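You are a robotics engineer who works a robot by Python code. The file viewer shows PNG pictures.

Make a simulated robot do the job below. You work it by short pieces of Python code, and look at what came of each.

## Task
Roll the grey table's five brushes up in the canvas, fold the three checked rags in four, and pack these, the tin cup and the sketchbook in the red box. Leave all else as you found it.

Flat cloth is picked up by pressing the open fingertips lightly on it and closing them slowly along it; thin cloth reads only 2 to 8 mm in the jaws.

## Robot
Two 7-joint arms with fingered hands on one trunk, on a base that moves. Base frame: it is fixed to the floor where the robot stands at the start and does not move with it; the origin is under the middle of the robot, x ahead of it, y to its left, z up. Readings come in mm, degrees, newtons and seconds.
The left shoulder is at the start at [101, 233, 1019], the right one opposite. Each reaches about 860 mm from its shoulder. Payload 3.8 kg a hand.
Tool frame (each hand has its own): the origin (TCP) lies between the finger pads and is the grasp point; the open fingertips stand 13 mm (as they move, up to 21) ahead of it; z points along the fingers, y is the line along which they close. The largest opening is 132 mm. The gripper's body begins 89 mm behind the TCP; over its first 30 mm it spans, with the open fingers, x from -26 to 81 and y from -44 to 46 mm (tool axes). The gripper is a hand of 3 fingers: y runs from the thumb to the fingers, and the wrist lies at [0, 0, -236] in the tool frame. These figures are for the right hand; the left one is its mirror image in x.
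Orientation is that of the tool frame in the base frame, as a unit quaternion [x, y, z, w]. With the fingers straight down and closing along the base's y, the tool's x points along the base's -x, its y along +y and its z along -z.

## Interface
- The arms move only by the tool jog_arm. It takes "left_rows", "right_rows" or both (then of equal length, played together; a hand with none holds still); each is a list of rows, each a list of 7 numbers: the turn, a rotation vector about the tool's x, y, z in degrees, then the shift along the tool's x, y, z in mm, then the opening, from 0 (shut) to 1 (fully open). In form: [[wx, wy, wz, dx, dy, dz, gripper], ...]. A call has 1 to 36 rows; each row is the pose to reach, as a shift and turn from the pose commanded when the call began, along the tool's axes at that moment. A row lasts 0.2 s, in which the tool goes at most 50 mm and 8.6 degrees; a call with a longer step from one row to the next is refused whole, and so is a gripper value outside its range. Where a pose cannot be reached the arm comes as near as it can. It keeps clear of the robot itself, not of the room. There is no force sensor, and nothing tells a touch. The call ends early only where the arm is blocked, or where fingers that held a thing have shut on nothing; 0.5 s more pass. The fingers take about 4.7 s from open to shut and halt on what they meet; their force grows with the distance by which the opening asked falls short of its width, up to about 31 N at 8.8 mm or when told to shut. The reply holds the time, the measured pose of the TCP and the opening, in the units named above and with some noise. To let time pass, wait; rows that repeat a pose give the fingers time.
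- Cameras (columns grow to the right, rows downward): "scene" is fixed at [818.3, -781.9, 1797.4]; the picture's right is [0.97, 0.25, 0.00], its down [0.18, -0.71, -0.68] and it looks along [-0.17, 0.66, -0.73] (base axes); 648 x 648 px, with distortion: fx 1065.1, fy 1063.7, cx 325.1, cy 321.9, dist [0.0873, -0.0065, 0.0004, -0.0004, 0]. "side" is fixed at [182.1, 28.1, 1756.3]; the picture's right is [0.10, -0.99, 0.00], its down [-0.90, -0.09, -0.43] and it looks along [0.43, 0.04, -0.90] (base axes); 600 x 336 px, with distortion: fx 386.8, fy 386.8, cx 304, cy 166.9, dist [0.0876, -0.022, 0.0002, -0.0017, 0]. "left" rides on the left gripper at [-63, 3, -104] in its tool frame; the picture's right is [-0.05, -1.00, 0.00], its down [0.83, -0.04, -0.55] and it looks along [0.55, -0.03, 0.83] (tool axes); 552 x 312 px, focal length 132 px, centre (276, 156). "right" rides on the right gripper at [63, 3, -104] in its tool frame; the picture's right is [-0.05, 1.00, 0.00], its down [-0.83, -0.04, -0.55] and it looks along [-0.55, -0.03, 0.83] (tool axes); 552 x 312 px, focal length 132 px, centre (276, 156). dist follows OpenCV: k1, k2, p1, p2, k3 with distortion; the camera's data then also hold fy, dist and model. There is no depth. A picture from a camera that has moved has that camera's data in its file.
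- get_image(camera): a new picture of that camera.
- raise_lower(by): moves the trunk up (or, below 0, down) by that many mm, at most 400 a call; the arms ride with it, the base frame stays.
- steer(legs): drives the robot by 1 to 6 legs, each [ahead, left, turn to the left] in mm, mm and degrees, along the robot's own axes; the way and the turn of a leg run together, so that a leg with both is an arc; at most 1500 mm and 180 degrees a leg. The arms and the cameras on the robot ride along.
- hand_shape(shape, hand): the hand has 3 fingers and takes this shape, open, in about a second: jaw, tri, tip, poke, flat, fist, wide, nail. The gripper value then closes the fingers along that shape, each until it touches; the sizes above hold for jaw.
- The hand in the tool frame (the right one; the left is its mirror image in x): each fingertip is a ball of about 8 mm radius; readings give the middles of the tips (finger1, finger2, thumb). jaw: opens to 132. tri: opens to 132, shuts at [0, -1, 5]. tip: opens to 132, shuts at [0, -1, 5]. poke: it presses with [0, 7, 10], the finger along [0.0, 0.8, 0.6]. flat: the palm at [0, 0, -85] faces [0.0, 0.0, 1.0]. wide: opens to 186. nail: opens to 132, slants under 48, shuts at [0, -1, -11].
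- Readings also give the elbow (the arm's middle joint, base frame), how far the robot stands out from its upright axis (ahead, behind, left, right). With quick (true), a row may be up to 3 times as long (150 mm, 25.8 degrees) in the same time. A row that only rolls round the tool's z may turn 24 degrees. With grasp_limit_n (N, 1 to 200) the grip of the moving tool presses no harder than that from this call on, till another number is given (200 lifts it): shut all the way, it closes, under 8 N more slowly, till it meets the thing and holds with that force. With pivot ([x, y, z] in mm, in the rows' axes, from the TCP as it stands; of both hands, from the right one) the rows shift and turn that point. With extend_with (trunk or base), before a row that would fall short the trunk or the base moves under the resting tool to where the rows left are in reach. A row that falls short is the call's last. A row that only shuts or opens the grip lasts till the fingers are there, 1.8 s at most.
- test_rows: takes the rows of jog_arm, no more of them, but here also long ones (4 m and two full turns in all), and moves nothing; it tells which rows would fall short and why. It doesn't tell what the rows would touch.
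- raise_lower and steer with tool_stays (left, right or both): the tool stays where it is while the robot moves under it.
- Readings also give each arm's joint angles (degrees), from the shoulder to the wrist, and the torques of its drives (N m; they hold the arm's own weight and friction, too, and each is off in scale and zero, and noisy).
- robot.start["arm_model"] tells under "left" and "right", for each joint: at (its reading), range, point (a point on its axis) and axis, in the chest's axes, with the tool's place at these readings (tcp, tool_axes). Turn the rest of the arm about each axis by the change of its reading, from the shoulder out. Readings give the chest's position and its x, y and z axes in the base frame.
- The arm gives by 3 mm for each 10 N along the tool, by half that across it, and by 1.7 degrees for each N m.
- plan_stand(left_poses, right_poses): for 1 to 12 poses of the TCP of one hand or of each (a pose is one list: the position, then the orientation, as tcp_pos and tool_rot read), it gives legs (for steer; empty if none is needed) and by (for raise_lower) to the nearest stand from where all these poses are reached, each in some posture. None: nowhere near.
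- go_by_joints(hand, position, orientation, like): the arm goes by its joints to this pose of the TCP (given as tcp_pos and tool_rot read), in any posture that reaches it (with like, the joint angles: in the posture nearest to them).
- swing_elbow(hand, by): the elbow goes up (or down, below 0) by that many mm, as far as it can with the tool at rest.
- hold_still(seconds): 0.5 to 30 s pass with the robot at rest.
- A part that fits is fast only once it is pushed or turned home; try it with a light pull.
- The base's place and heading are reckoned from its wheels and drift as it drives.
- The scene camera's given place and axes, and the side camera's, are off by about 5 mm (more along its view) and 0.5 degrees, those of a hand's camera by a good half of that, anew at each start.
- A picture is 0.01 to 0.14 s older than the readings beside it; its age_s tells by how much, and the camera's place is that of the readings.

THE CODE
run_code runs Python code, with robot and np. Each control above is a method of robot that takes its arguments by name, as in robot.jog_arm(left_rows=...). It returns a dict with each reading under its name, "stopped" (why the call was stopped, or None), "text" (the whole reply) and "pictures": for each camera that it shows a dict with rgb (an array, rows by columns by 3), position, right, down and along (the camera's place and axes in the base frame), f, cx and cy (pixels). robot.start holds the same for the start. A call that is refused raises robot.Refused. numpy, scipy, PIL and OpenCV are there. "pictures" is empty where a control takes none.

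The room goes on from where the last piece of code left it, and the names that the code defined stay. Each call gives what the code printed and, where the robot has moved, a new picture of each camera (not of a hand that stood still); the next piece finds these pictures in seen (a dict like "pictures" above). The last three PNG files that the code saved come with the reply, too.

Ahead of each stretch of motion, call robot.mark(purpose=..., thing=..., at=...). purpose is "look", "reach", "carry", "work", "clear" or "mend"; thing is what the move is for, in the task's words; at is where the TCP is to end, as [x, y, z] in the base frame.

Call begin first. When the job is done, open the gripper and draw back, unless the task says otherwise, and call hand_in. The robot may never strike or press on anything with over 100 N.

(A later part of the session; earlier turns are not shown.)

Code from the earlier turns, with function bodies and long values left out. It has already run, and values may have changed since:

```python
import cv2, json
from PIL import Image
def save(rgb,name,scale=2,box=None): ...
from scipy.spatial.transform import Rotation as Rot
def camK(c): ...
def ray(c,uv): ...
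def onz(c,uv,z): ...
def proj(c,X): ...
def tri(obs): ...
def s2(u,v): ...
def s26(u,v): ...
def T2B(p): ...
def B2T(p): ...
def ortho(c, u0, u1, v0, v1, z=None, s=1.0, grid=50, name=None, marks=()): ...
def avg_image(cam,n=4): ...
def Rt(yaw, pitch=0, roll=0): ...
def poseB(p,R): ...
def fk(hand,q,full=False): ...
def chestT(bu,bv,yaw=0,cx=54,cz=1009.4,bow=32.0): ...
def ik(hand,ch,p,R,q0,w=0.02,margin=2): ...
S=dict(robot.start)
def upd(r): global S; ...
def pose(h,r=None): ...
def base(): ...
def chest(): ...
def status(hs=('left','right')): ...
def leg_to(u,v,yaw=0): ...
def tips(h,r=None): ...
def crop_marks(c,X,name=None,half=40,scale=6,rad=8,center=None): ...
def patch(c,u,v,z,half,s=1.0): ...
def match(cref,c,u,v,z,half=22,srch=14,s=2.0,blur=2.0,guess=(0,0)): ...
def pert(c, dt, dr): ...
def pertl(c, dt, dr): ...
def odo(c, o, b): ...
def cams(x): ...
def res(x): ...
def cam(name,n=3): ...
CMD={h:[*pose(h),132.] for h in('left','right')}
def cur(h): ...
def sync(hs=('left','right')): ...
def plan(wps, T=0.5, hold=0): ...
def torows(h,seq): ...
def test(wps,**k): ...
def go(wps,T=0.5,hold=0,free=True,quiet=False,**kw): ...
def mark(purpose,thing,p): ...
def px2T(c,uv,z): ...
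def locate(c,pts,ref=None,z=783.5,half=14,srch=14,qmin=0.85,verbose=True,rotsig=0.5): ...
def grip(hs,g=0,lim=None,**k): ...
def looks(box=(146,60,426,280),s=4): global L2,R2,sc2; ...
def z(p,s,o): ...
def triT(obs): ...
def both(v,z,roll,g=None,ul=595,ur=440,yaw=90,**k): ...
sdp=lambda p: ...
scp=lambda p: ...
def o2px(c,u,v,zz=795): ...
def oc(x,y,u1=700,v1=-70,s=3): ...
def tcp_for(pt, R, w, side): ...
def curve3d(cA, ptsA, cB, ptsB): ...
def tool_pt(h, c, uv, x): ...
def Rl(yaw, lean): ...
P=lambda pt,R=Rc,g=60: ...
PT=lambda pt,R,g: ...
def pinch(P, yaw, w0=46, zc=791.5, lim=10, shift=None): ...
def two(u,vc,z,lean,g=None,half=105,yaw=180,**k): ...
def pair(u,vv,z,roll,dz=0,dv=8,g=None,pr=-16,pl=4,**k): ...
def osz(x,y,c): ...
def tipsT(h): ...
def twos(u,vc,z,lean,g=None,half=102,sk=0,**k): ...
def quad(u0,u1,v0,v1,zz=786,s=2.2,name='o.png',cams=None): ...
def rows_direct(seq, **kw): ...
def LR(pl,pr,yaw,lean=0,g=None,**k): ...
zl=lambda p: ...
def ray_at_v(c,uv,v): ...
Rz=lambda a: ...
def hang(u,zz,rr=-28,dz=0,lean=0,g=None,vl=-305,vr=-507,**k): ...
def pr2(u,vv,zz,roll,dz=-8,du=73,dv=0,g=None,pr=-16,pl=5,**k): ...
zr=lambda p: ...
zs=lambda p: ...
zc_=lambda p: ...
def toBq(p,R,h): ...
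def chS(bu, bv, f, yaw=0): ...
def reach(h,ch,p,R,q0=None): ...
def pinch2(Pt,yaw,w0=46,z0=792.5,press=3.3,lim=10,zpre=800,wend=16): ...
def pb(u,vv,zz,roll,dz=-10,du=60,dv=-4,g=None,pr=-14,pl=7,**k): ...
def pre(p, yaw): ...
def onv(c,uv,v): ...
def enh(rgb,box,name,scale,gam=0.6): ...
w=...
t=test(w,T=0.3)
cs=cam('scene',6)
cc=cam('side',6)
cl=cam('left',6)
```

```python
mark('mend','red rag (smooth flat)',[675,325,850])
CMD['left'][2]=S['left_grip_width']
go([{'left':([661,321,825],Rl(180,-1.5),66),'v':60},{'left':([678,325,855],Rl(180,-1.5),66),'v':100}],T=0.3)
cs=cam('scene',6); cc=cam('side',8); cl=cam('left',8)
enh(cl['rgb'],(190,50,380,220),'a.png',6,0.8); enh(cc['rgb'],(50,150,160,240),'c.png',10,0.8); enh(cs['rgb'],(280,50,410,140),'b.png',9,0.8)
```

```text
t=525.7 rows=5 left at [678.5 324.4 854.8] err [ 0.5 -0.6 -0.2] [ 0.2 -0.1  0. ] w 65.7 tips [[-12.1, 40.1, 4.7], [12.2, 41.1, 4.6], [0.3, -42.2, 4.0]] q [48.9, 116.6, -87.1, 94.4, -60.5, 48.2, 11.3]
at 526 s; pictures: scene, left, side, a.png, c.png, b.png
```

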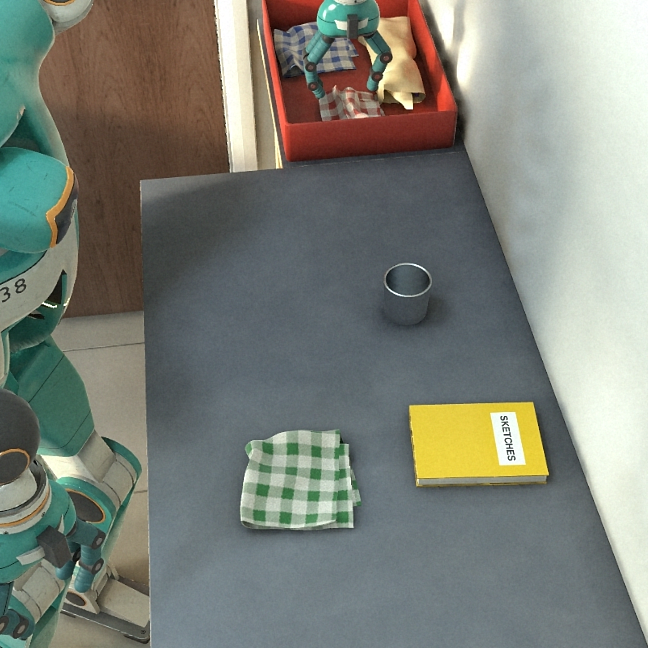

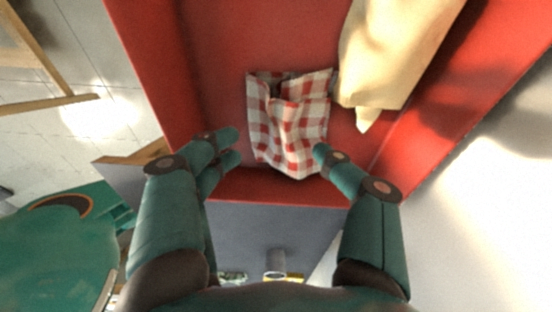

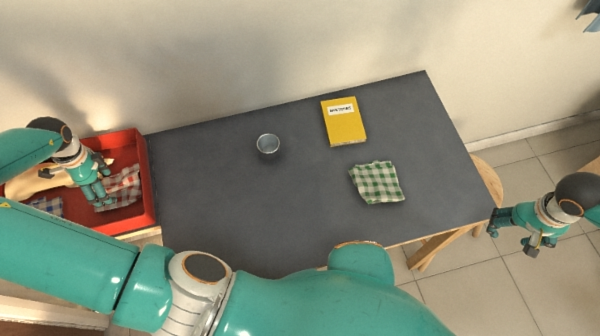

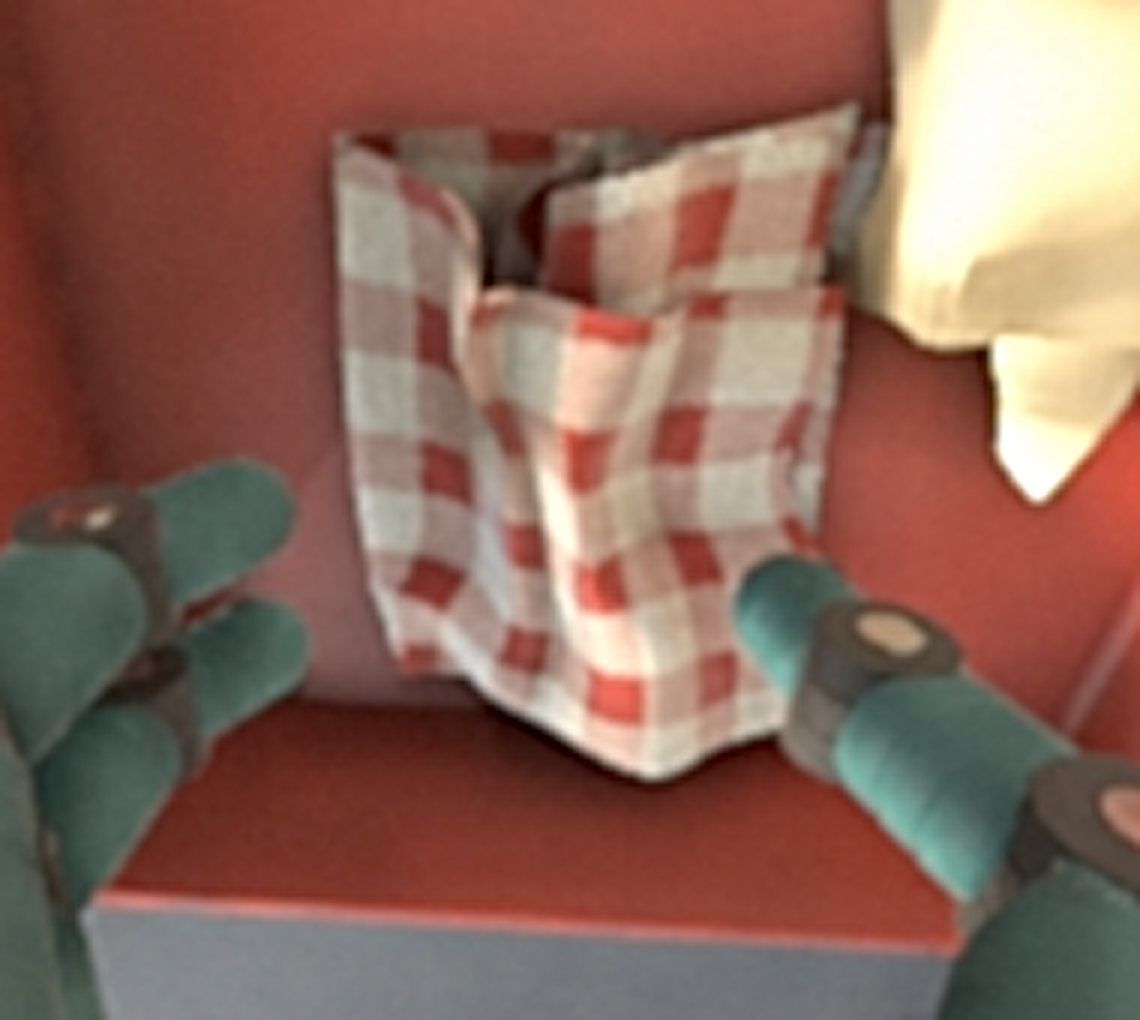

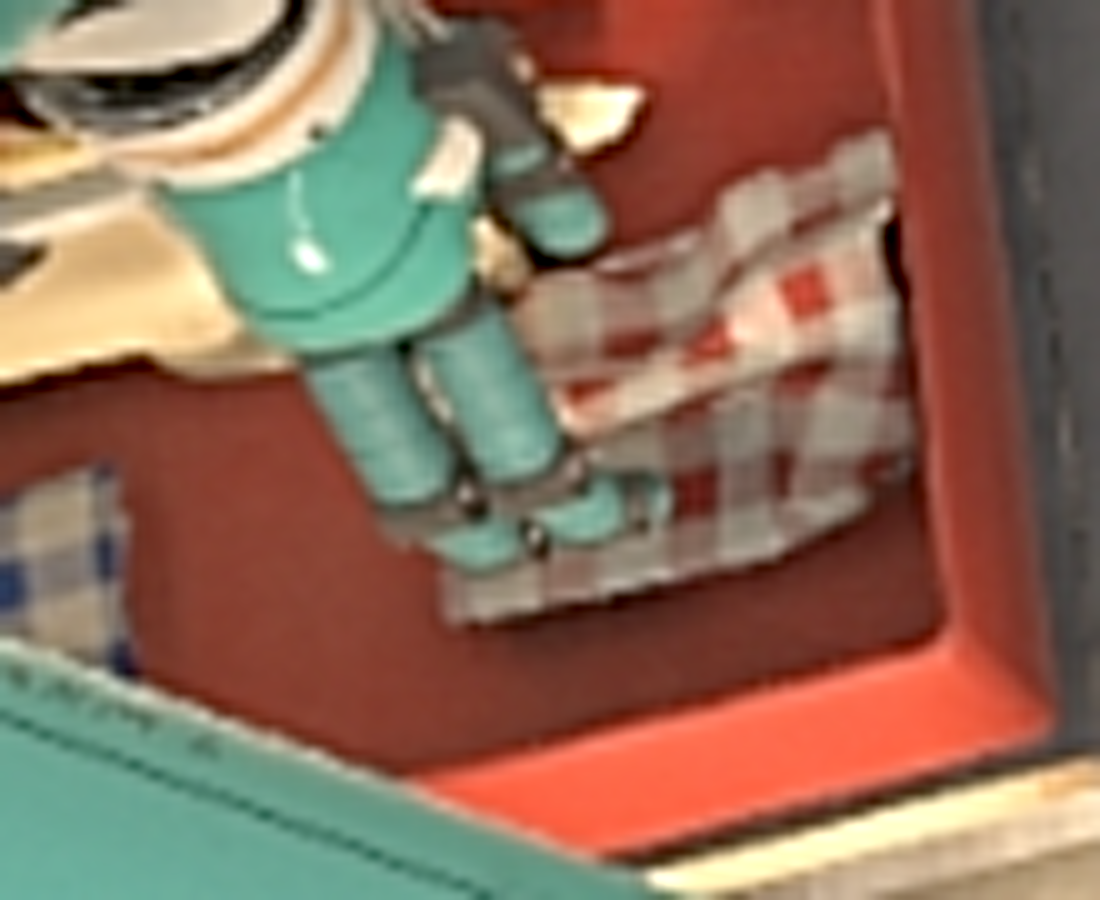

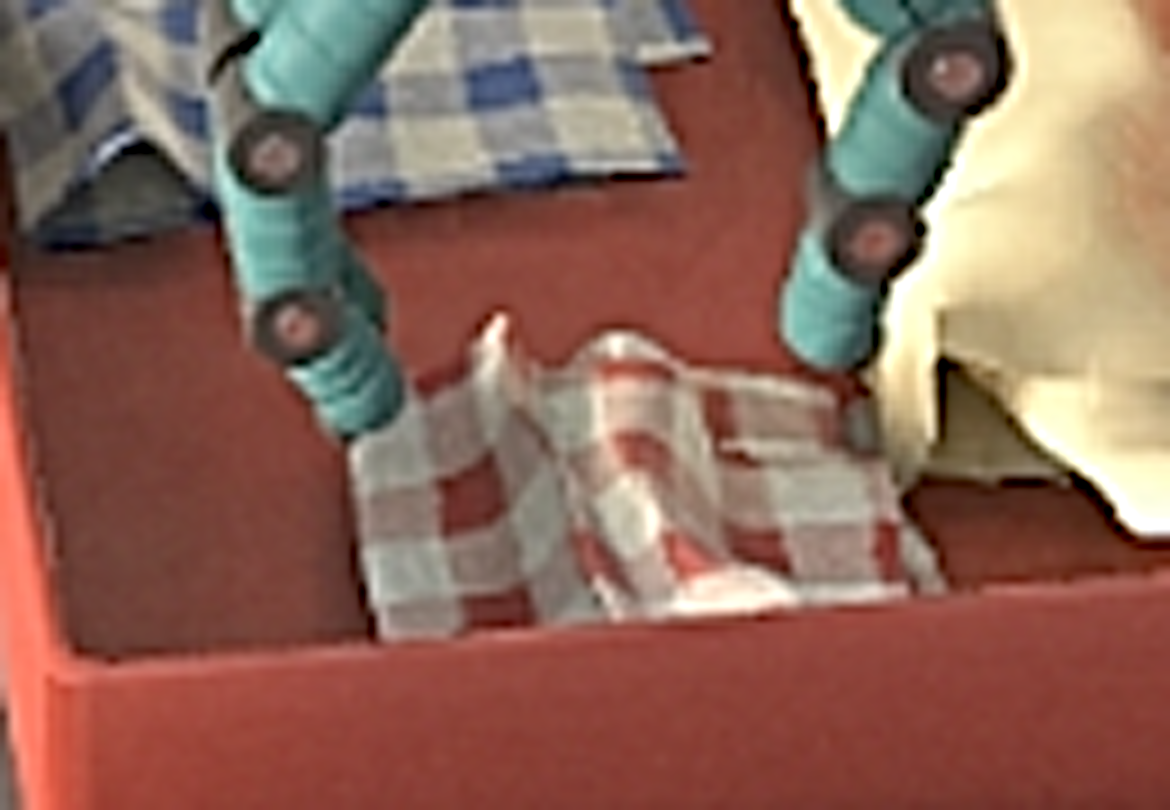

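```python
print('crest -v',triT([(cl,(298.3,179.2)),(cc,(138.5,171.5))]))
print('dbl corner',triT([(cl,(257.5,161.7)),(cc,(136.5,200.5))]))
print('bottom ff corner',triT([(cl,(326.7,140.8)),(cc,(126,167.5))]))
print('outer fold hem end',triT([(cl,(246,72.5)),(cc,(95,212)),(cs,(319,100))]))
print('top corner',triT([(cl,(330,98.5)),(cs,(378.5,101))]))
print('top hem crest',triT([(cl,(292,103.5)),(cs,(350,91))]))
for zz in (790,800,810,820): print(zz,px2T(cc,(138.5,163.5),zz))
a=ortho(cl,570,800,230,470,z=795,s=3,grid=20); b=ortho(cc,570,800,230,470,z=795,s=3,grid=20)
Image.fromarray((255*(np.hstack([a,b])/255.)**.8).astype(np.uint8)).save('o.png')
```

```text
crest -v (array([712.9, 259.1, 824.4]), [2.4, 2.4])
dbl corner (array([648.3, 275.9, 805.9]), [4.5, 4.5])
bottom ff corner (array([753.8, 301.8, 787.1]), [4.0, 4.0])
outer fold hem end (array([644.2, 380.7, 796.9]), [2.9, 1.9, 2.8])
top corner (array([737.3, 360.8, 796. ]), [1.7, 1.7])
top hem crest (array([691.3, 358.1, 822. ]), [1.0, 1.0])
790 [759.8 267.6 790. ]
800 [753.8 264.4 800. ]
810 [747.8 261.2 810. ]
820 [741.8 258.  820. ]
at 526 s; pictures: o.png
```

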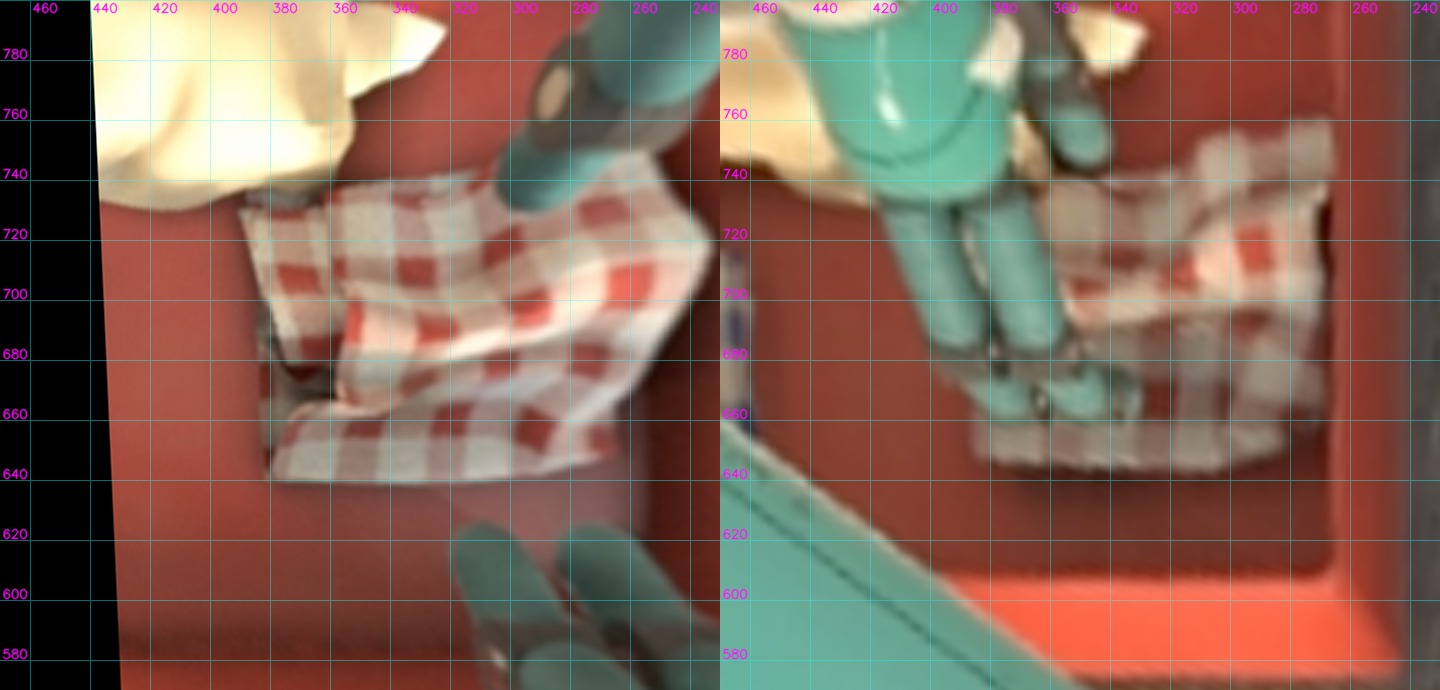

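```python
RB=Rot.from_euler('z',-6,degrees=True).as_matrix()@Rt(90,-7)
w=[{'left':([680,305,905],Rl(176,-1.5),74),'v':150},{'left':([705,-140,905],Rt(110,-5),112),'v':225},{'left':([734,-305,860],RB,126),'v':210},{'left':([737,-314.5,830],RB,126),'v':100}]
t=test(w,T=0.45); print(t['text'][:400])
print(test(w+[{'left':([737,-314.5,793],RB,126)}],T=0.45)['text'][:10])
if 'every row' in t['text']:
    mark('reach','sketchbook',[737,-314,796])
    go(w,T=0.45)
    cs=cam('scene',4); cc=cam('side',8); cl=cam('left',4)
    a=ortho(cl,630,850,-410,-220,z=799,s=3,grid=20); b=ortho(cs,630,850,-410,-220,z=799,s=3,grid=20)
    Image.fromarray(np.hstack([a,b])).save('o.png')
    enh(cc['rgb'],(0,115,165,255),'c.png',7,0.8)
```

```text
20 rows: every row is in reach
left fingertips at the last pose, as now bent (base frame): [[808.0, 31.0, 833.0], [784.0, 26.0, 830.0], [819.0, -51.0, 832.0]]
every row is in reach
left fingertips at the last pose, as now bent (base frame): [[808.0, 31.0, 833.0], [784.0, 26.0, 830.0], [819.0, -51.0, 832.0]]
21 rows: every row is in reach
left fingertips at the last pose, as now bent (base frame): [[808.0, 31.0, 796.0], [784.0, 25.0, 793.0], [819.0, -51.0, 795.0]]
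every row 
t=530.2 rows=20 left at [ 738.8 -314.4  830.5] err [1.8 0.1 0.5] [0.1 0.  0.2] w 125.0 tips [[-12.0, 70.8, 4.5], [11.5, 71.6, 5.2], [-0.2, -71.9, 3.9]] q [84.8, 30.1, -75.3, 50.9, -100.9, 76.5, -23.9]
at 530 s; pictures: scene, left, side, o.png, c.png
```

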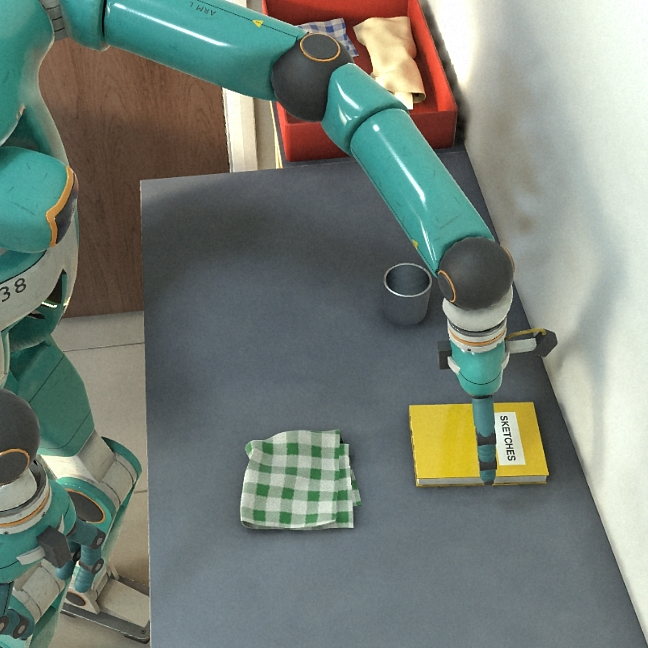

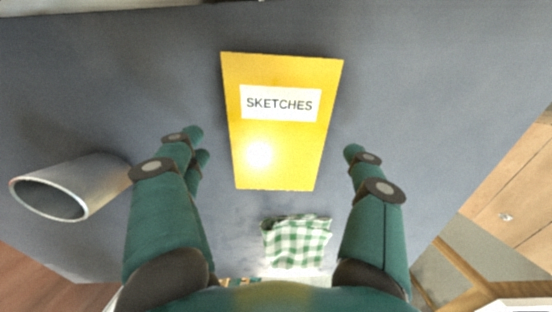

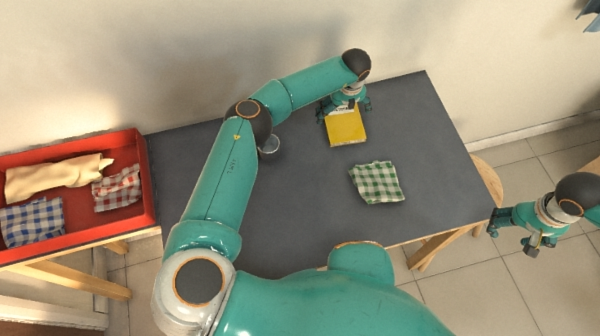

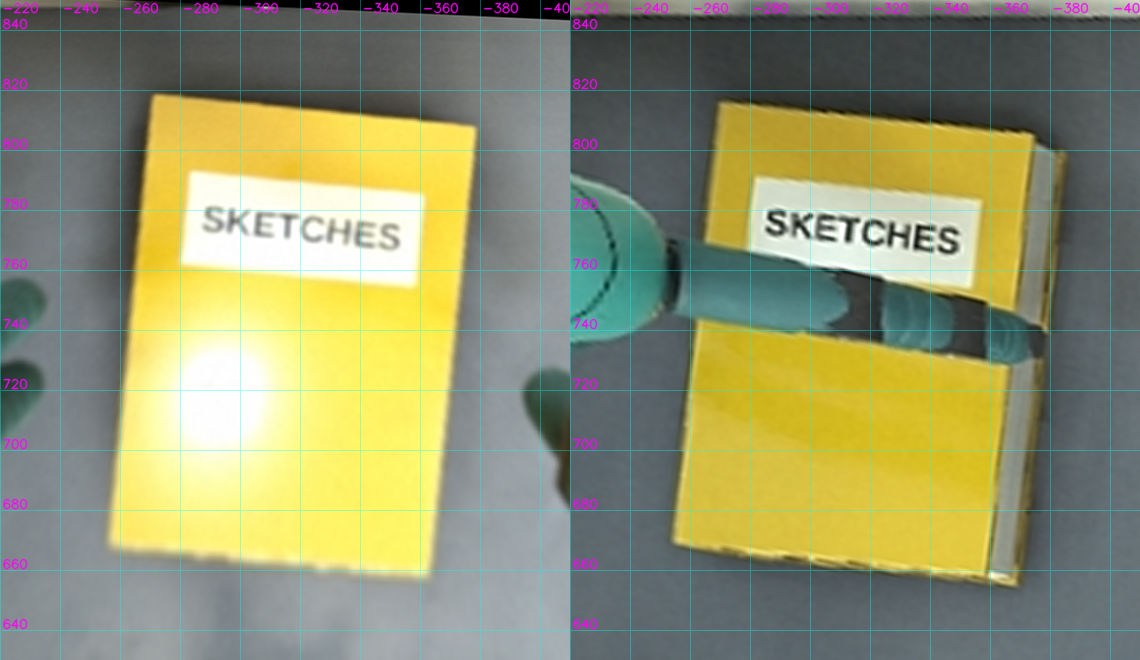

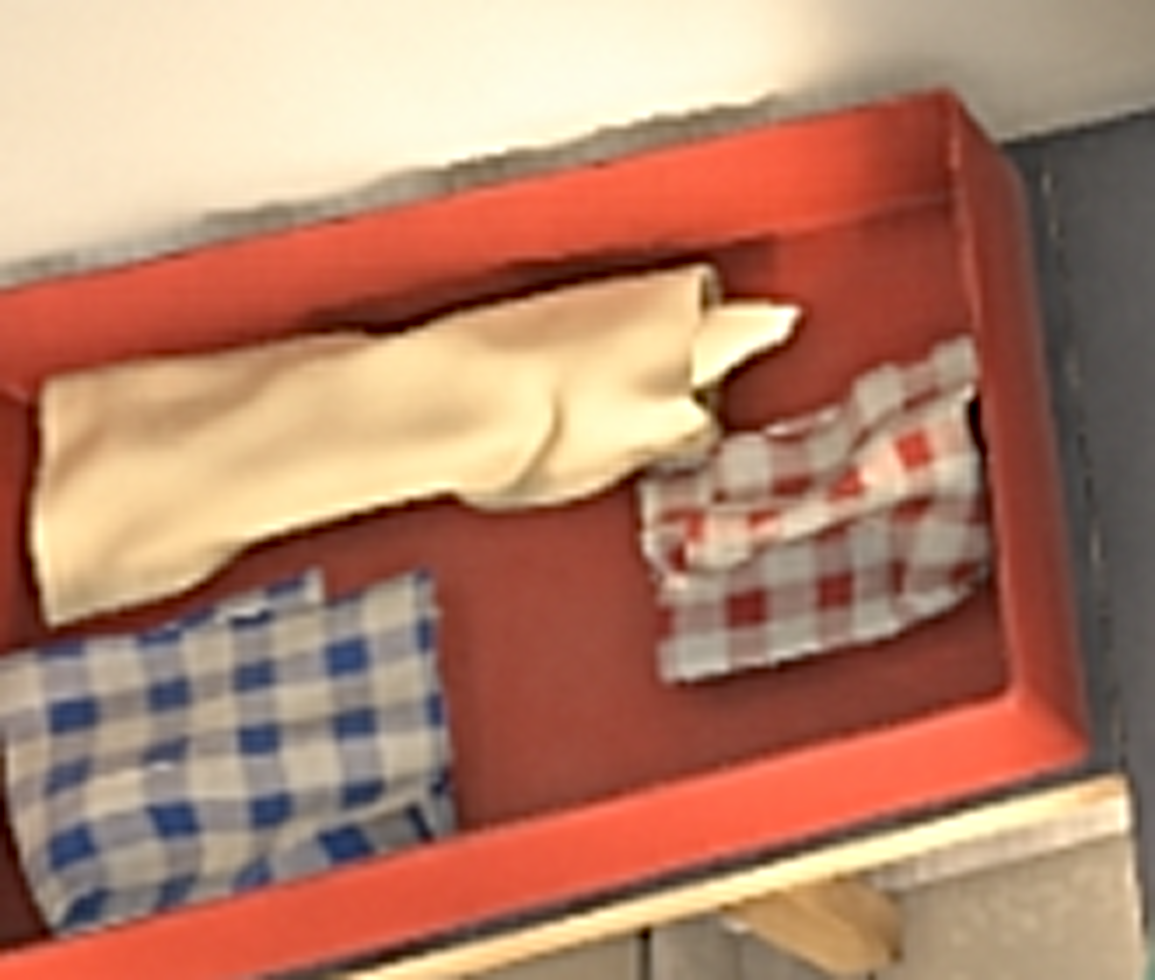

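```python
go([{'left':([738,-316.7,808],RB,125),'v':90},{'left':([738,-316.7,796],RB,125),'v':45}],T=0.2,free=False)
e=pose('left')[0][2]-CMD['left'][0][2]; print(e)
if e>0.8: CMD['left'][0][2]+=e+0.5
go([{'left':(None,None,90),'gv':24}],T=0.0,free=False,grasp_limit_n=20)
cs=cam('scene',4); cl=cam('left',4)
save(cl['rgb'],'a.png',2.5); save(cs['rgb'],'b.png',6,(390,370,570,510))
```

```text
t=531.4 rows=4 left at [ 738.8 -316.9  796.6] err [ 0.8 -0.2  0.6] [-0.   0.2  0.2] w 125.0 tips [[-12.0, 70.8, 4.5], [11.5, 71.6, 5.2], [-0.2, -71.9, 3.9]] q [82.7, 26.6, -76.1, 45.4, -101.7, 73.2, -26.1]
0.6000000000000227
t=533.5 rows=7 left at [ 738.8 -316.6  796.5] err [0.8 0.1 0.5] [0.1 0.1 0.4] w 103.0 tips [[-12.1, 57.5, 6.7], [12.2, 58.1, 5.5], [0.4, -58.4, 5.4]] q [82.7, 26.6, -76.1, 45.3, -101.7, 73.3, -26.0]
at 534 s; pictures: scene, left, side, a.png, b.png
```

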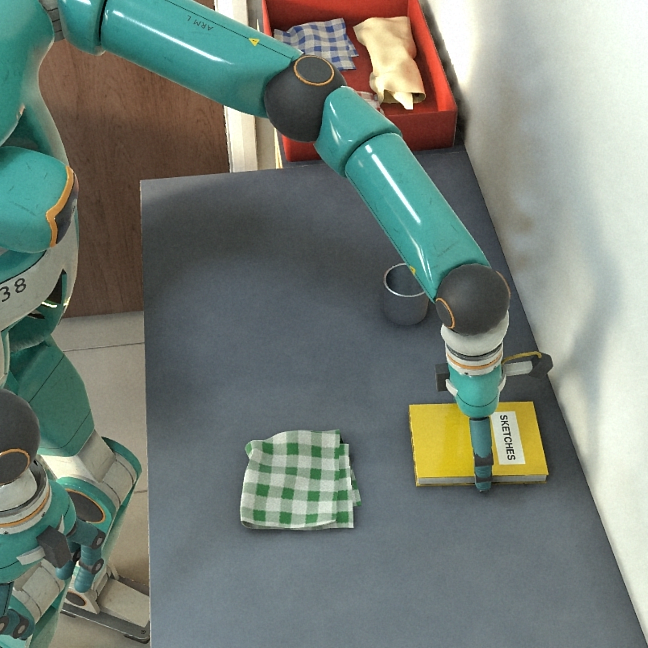

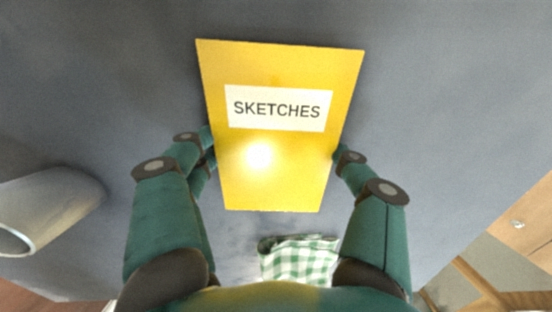

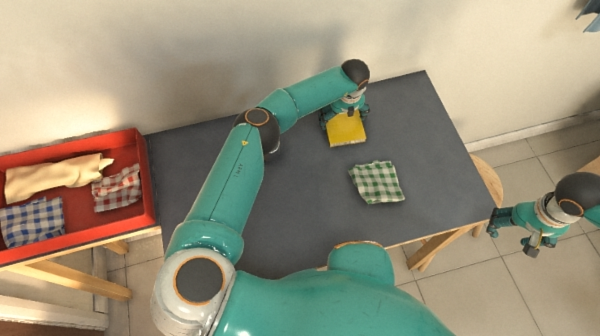

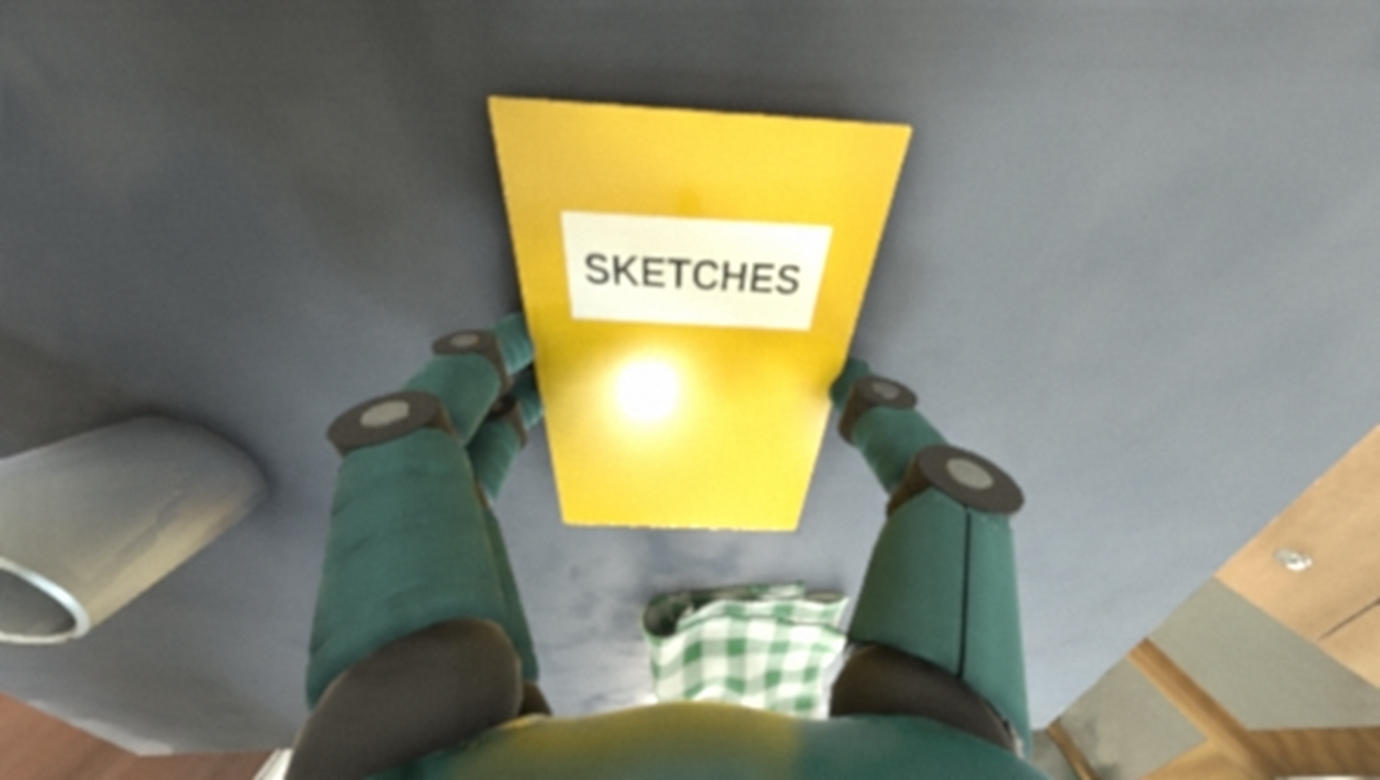

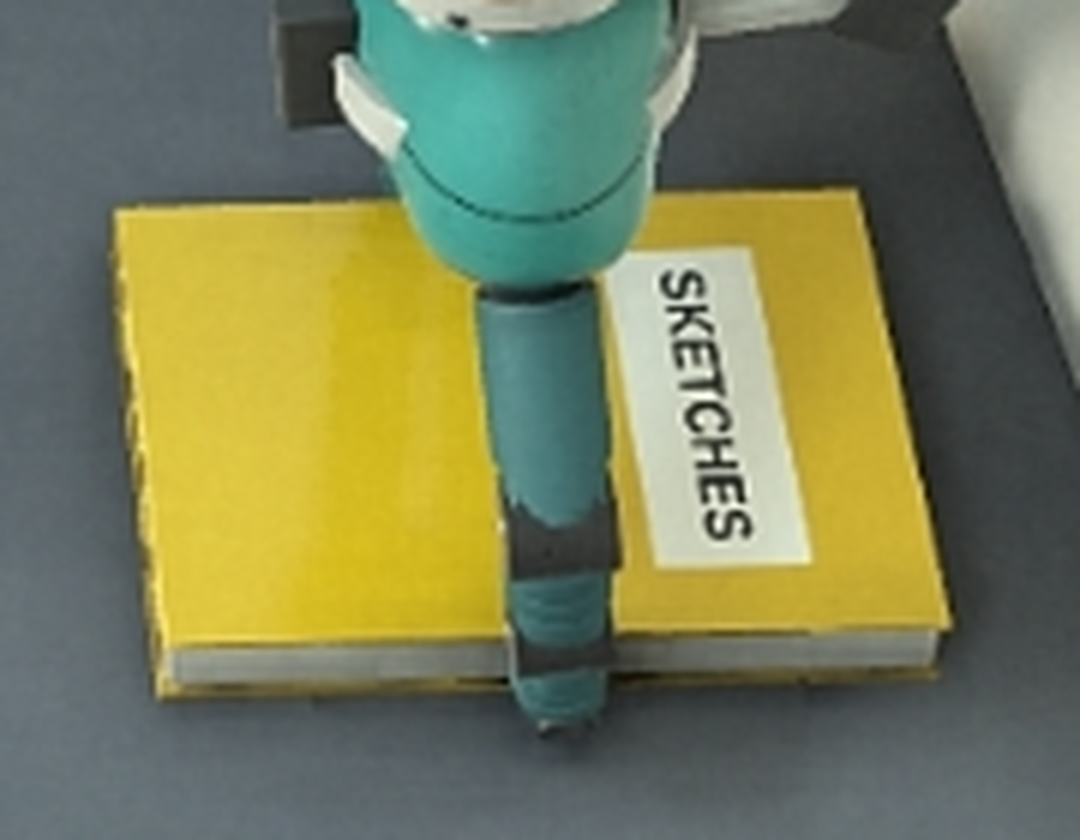

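```python
mark('carry','sketchbook',[670,520,812])
go([{'left':([736,-314,835],RB,None),'v':70}],T=0.3)
cs=cam('scene',3); cl=cam('left',3)
save(cl['rgb'],'a.png',2.5)
```

```text
t=534.7 rows=4 left at [ 736.8 -313.5  836. ] err [0.8 0.5 1. ] [-0.   0.1  0. ] w 102.8 tips [[-12.1, 57.5, 6.7], [12.2, 58.1, 5.5], [0.4, -58.4, 5.4]] q [85.1, 31.1, -75.4, 53.0, -100.9, 76.8, -23.0]
at 535 s; pictures: scene, left, side, a.png
```

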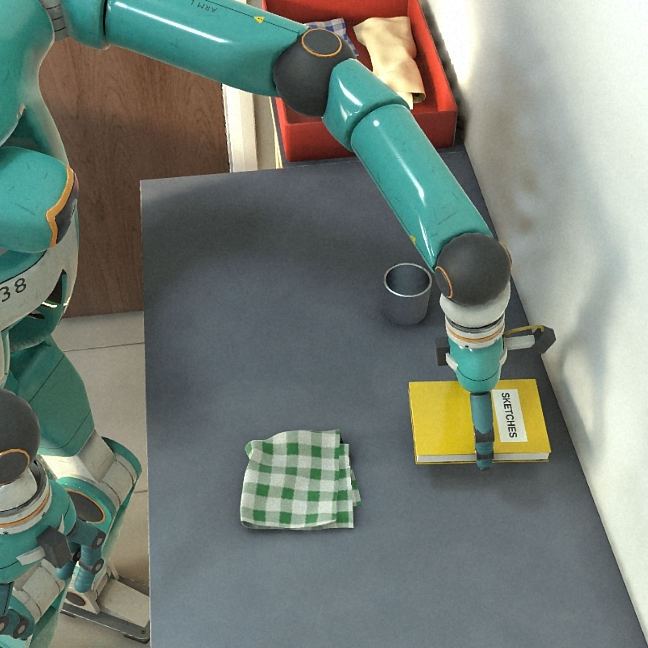

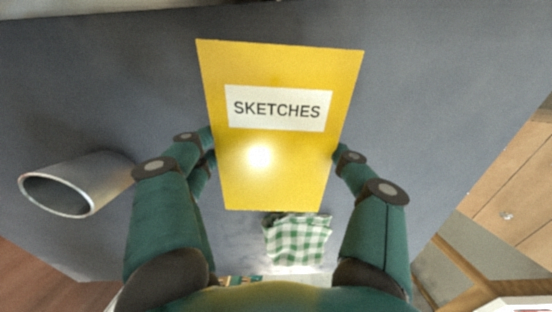

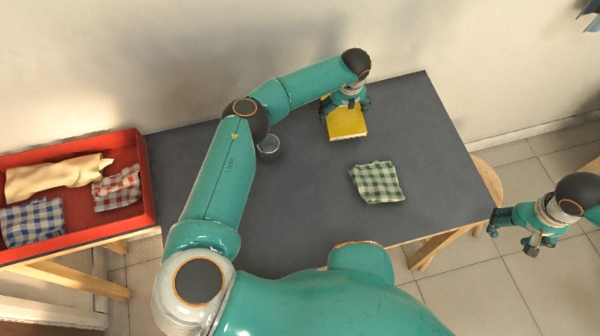

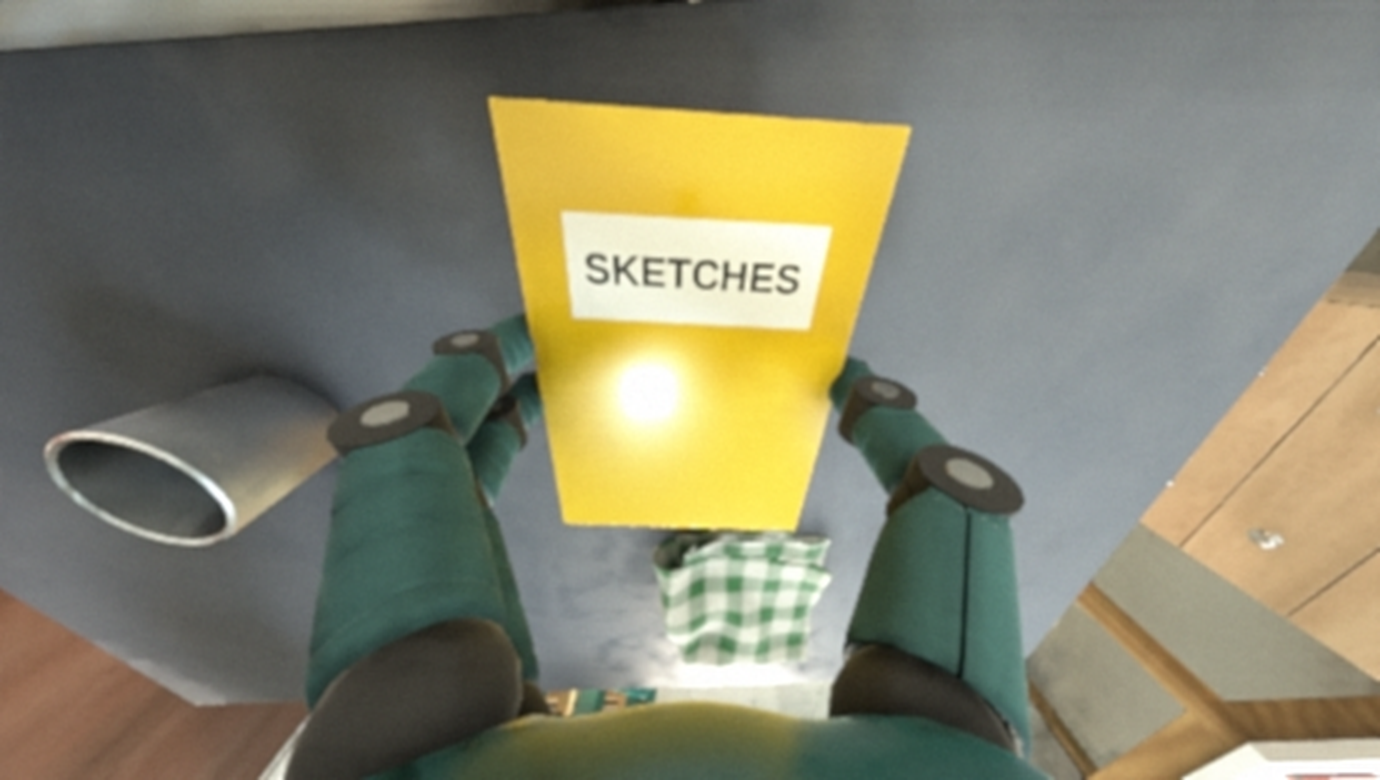

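```python
Rzz=lambda a: Rot.from_euler('z',a,degrees=True).as_matrix()
w=[{'left':([722,-275,905],Rzz(4)@RB,None),'v':160},{'left':([680,200,910],Rzz(62)@RB,None),'v':230},{'left':([670,490,905],Rzz(95)@RB,None),'v':225},{'left':([670,518,868],Rzz(96)@RB,None),'v':120}]
t=test(w,T=0.55); print(t['text'][:100])
if 'every row' in t['text']:
    go(w,T=0.55)
    cs=cam('scene',4); cl=cam('left',4)
    a=ortho(cl,560,850,400,640,z=868,s=2.4,grid=20); b=ortho(cl,560,850,400,640,z=857,s=2.4,grid=20)
    Image.fromarray(np.hstack([a,b])).save('o.png'); save(cl['rgb'],'a.png',2.5)
```

```text
24 rows: every row is in reach
left fingertips at the last pose, as now bent (base frame): [[373.0, 726.0, 868.0], [382.0, 704.0, 865.0], [485.0, 758.0, 868.0]]
every row is in reach
left fingertips at the last pose, as now bent (base frame): [[373.0, 726.0, 86
t=540.0 rows=24 left at [670.5 517.3 867.1] err [ 0.5 -0.7 -0.9] [ 0.1 -0.1 -0. ] w 102.4 tips [[-12.1, 57.5, 6.7], [12.2, 58.1, 5.5], [0.4, -58.4, 5.4]] q [51.6, 113.1, -109.4, 64.7, -36.5, 48.6, -26.0]
at 540 s; pictures: scene, left, side, o.png, a.png
```

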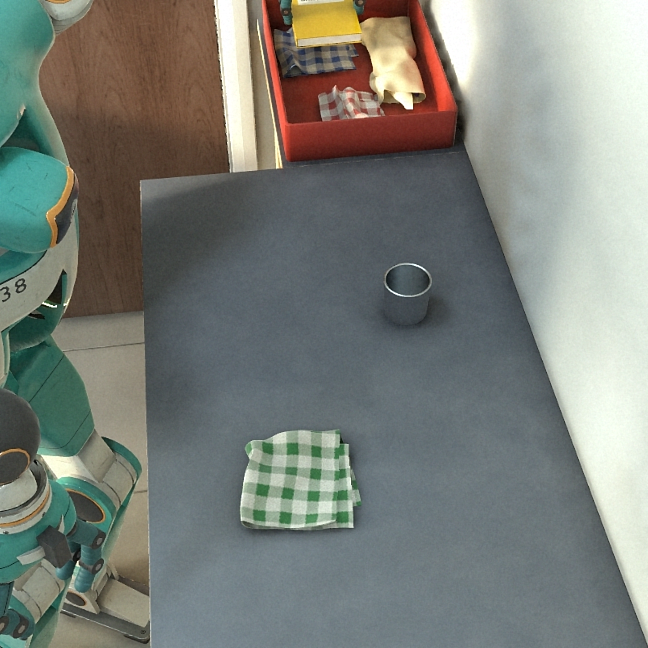

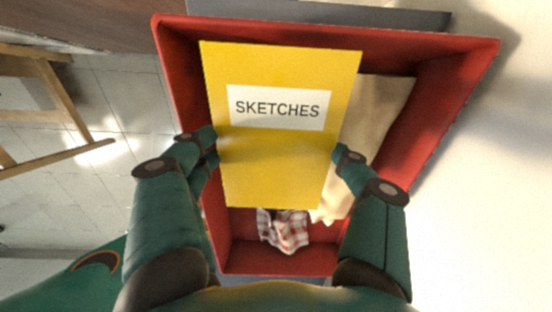

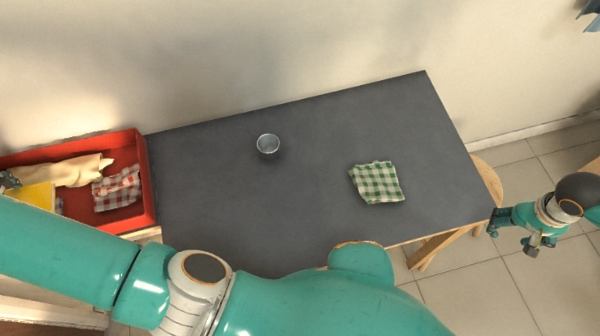

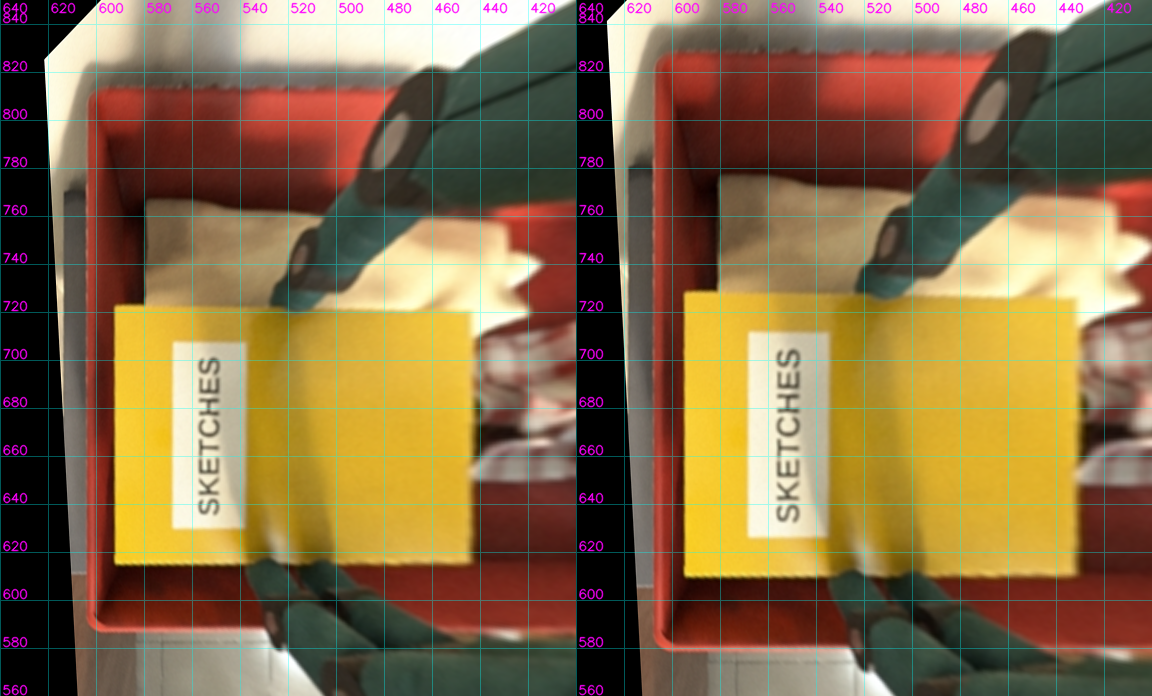

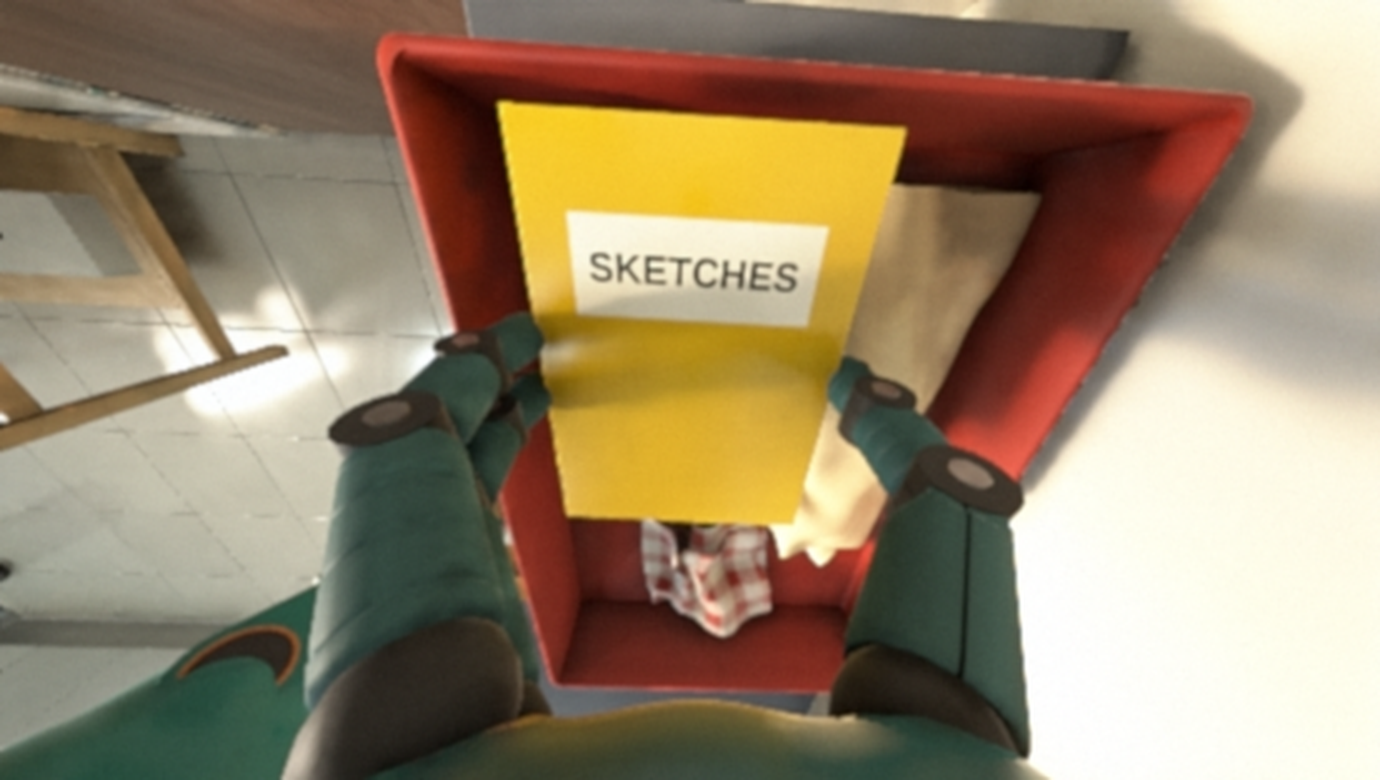

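```python
RP_=Rzz(96)@RB
go([{'left':([670,516,828],RP_,None),'v':110},{'left':([670,516,812],RP_,None),'v':40}],T=0.25,free=False)
cs=cam('scene',4); cl=cam('left',4)
save(cl['rgb'],'a.png',2.5); save(cs['rgb'],'b.png',8,(262,0,412,100))
```

```text
t=541.6 rows=5 left at [670.2 516.1 812.2] err [0.2 0.1 0.2] [ 0.1  0.1 -0. ] w 102.4 tips [[-12.1, 57.5, 6.7], [12.2, 58.1, 5.5], [0.4, -58.4, 5.4]] q [46.4, 105.6, -111.9, 61.2, -27.6, 42.8, -30.1]
at 542 s; pictures: scene, left, side, a.png, b.png
```

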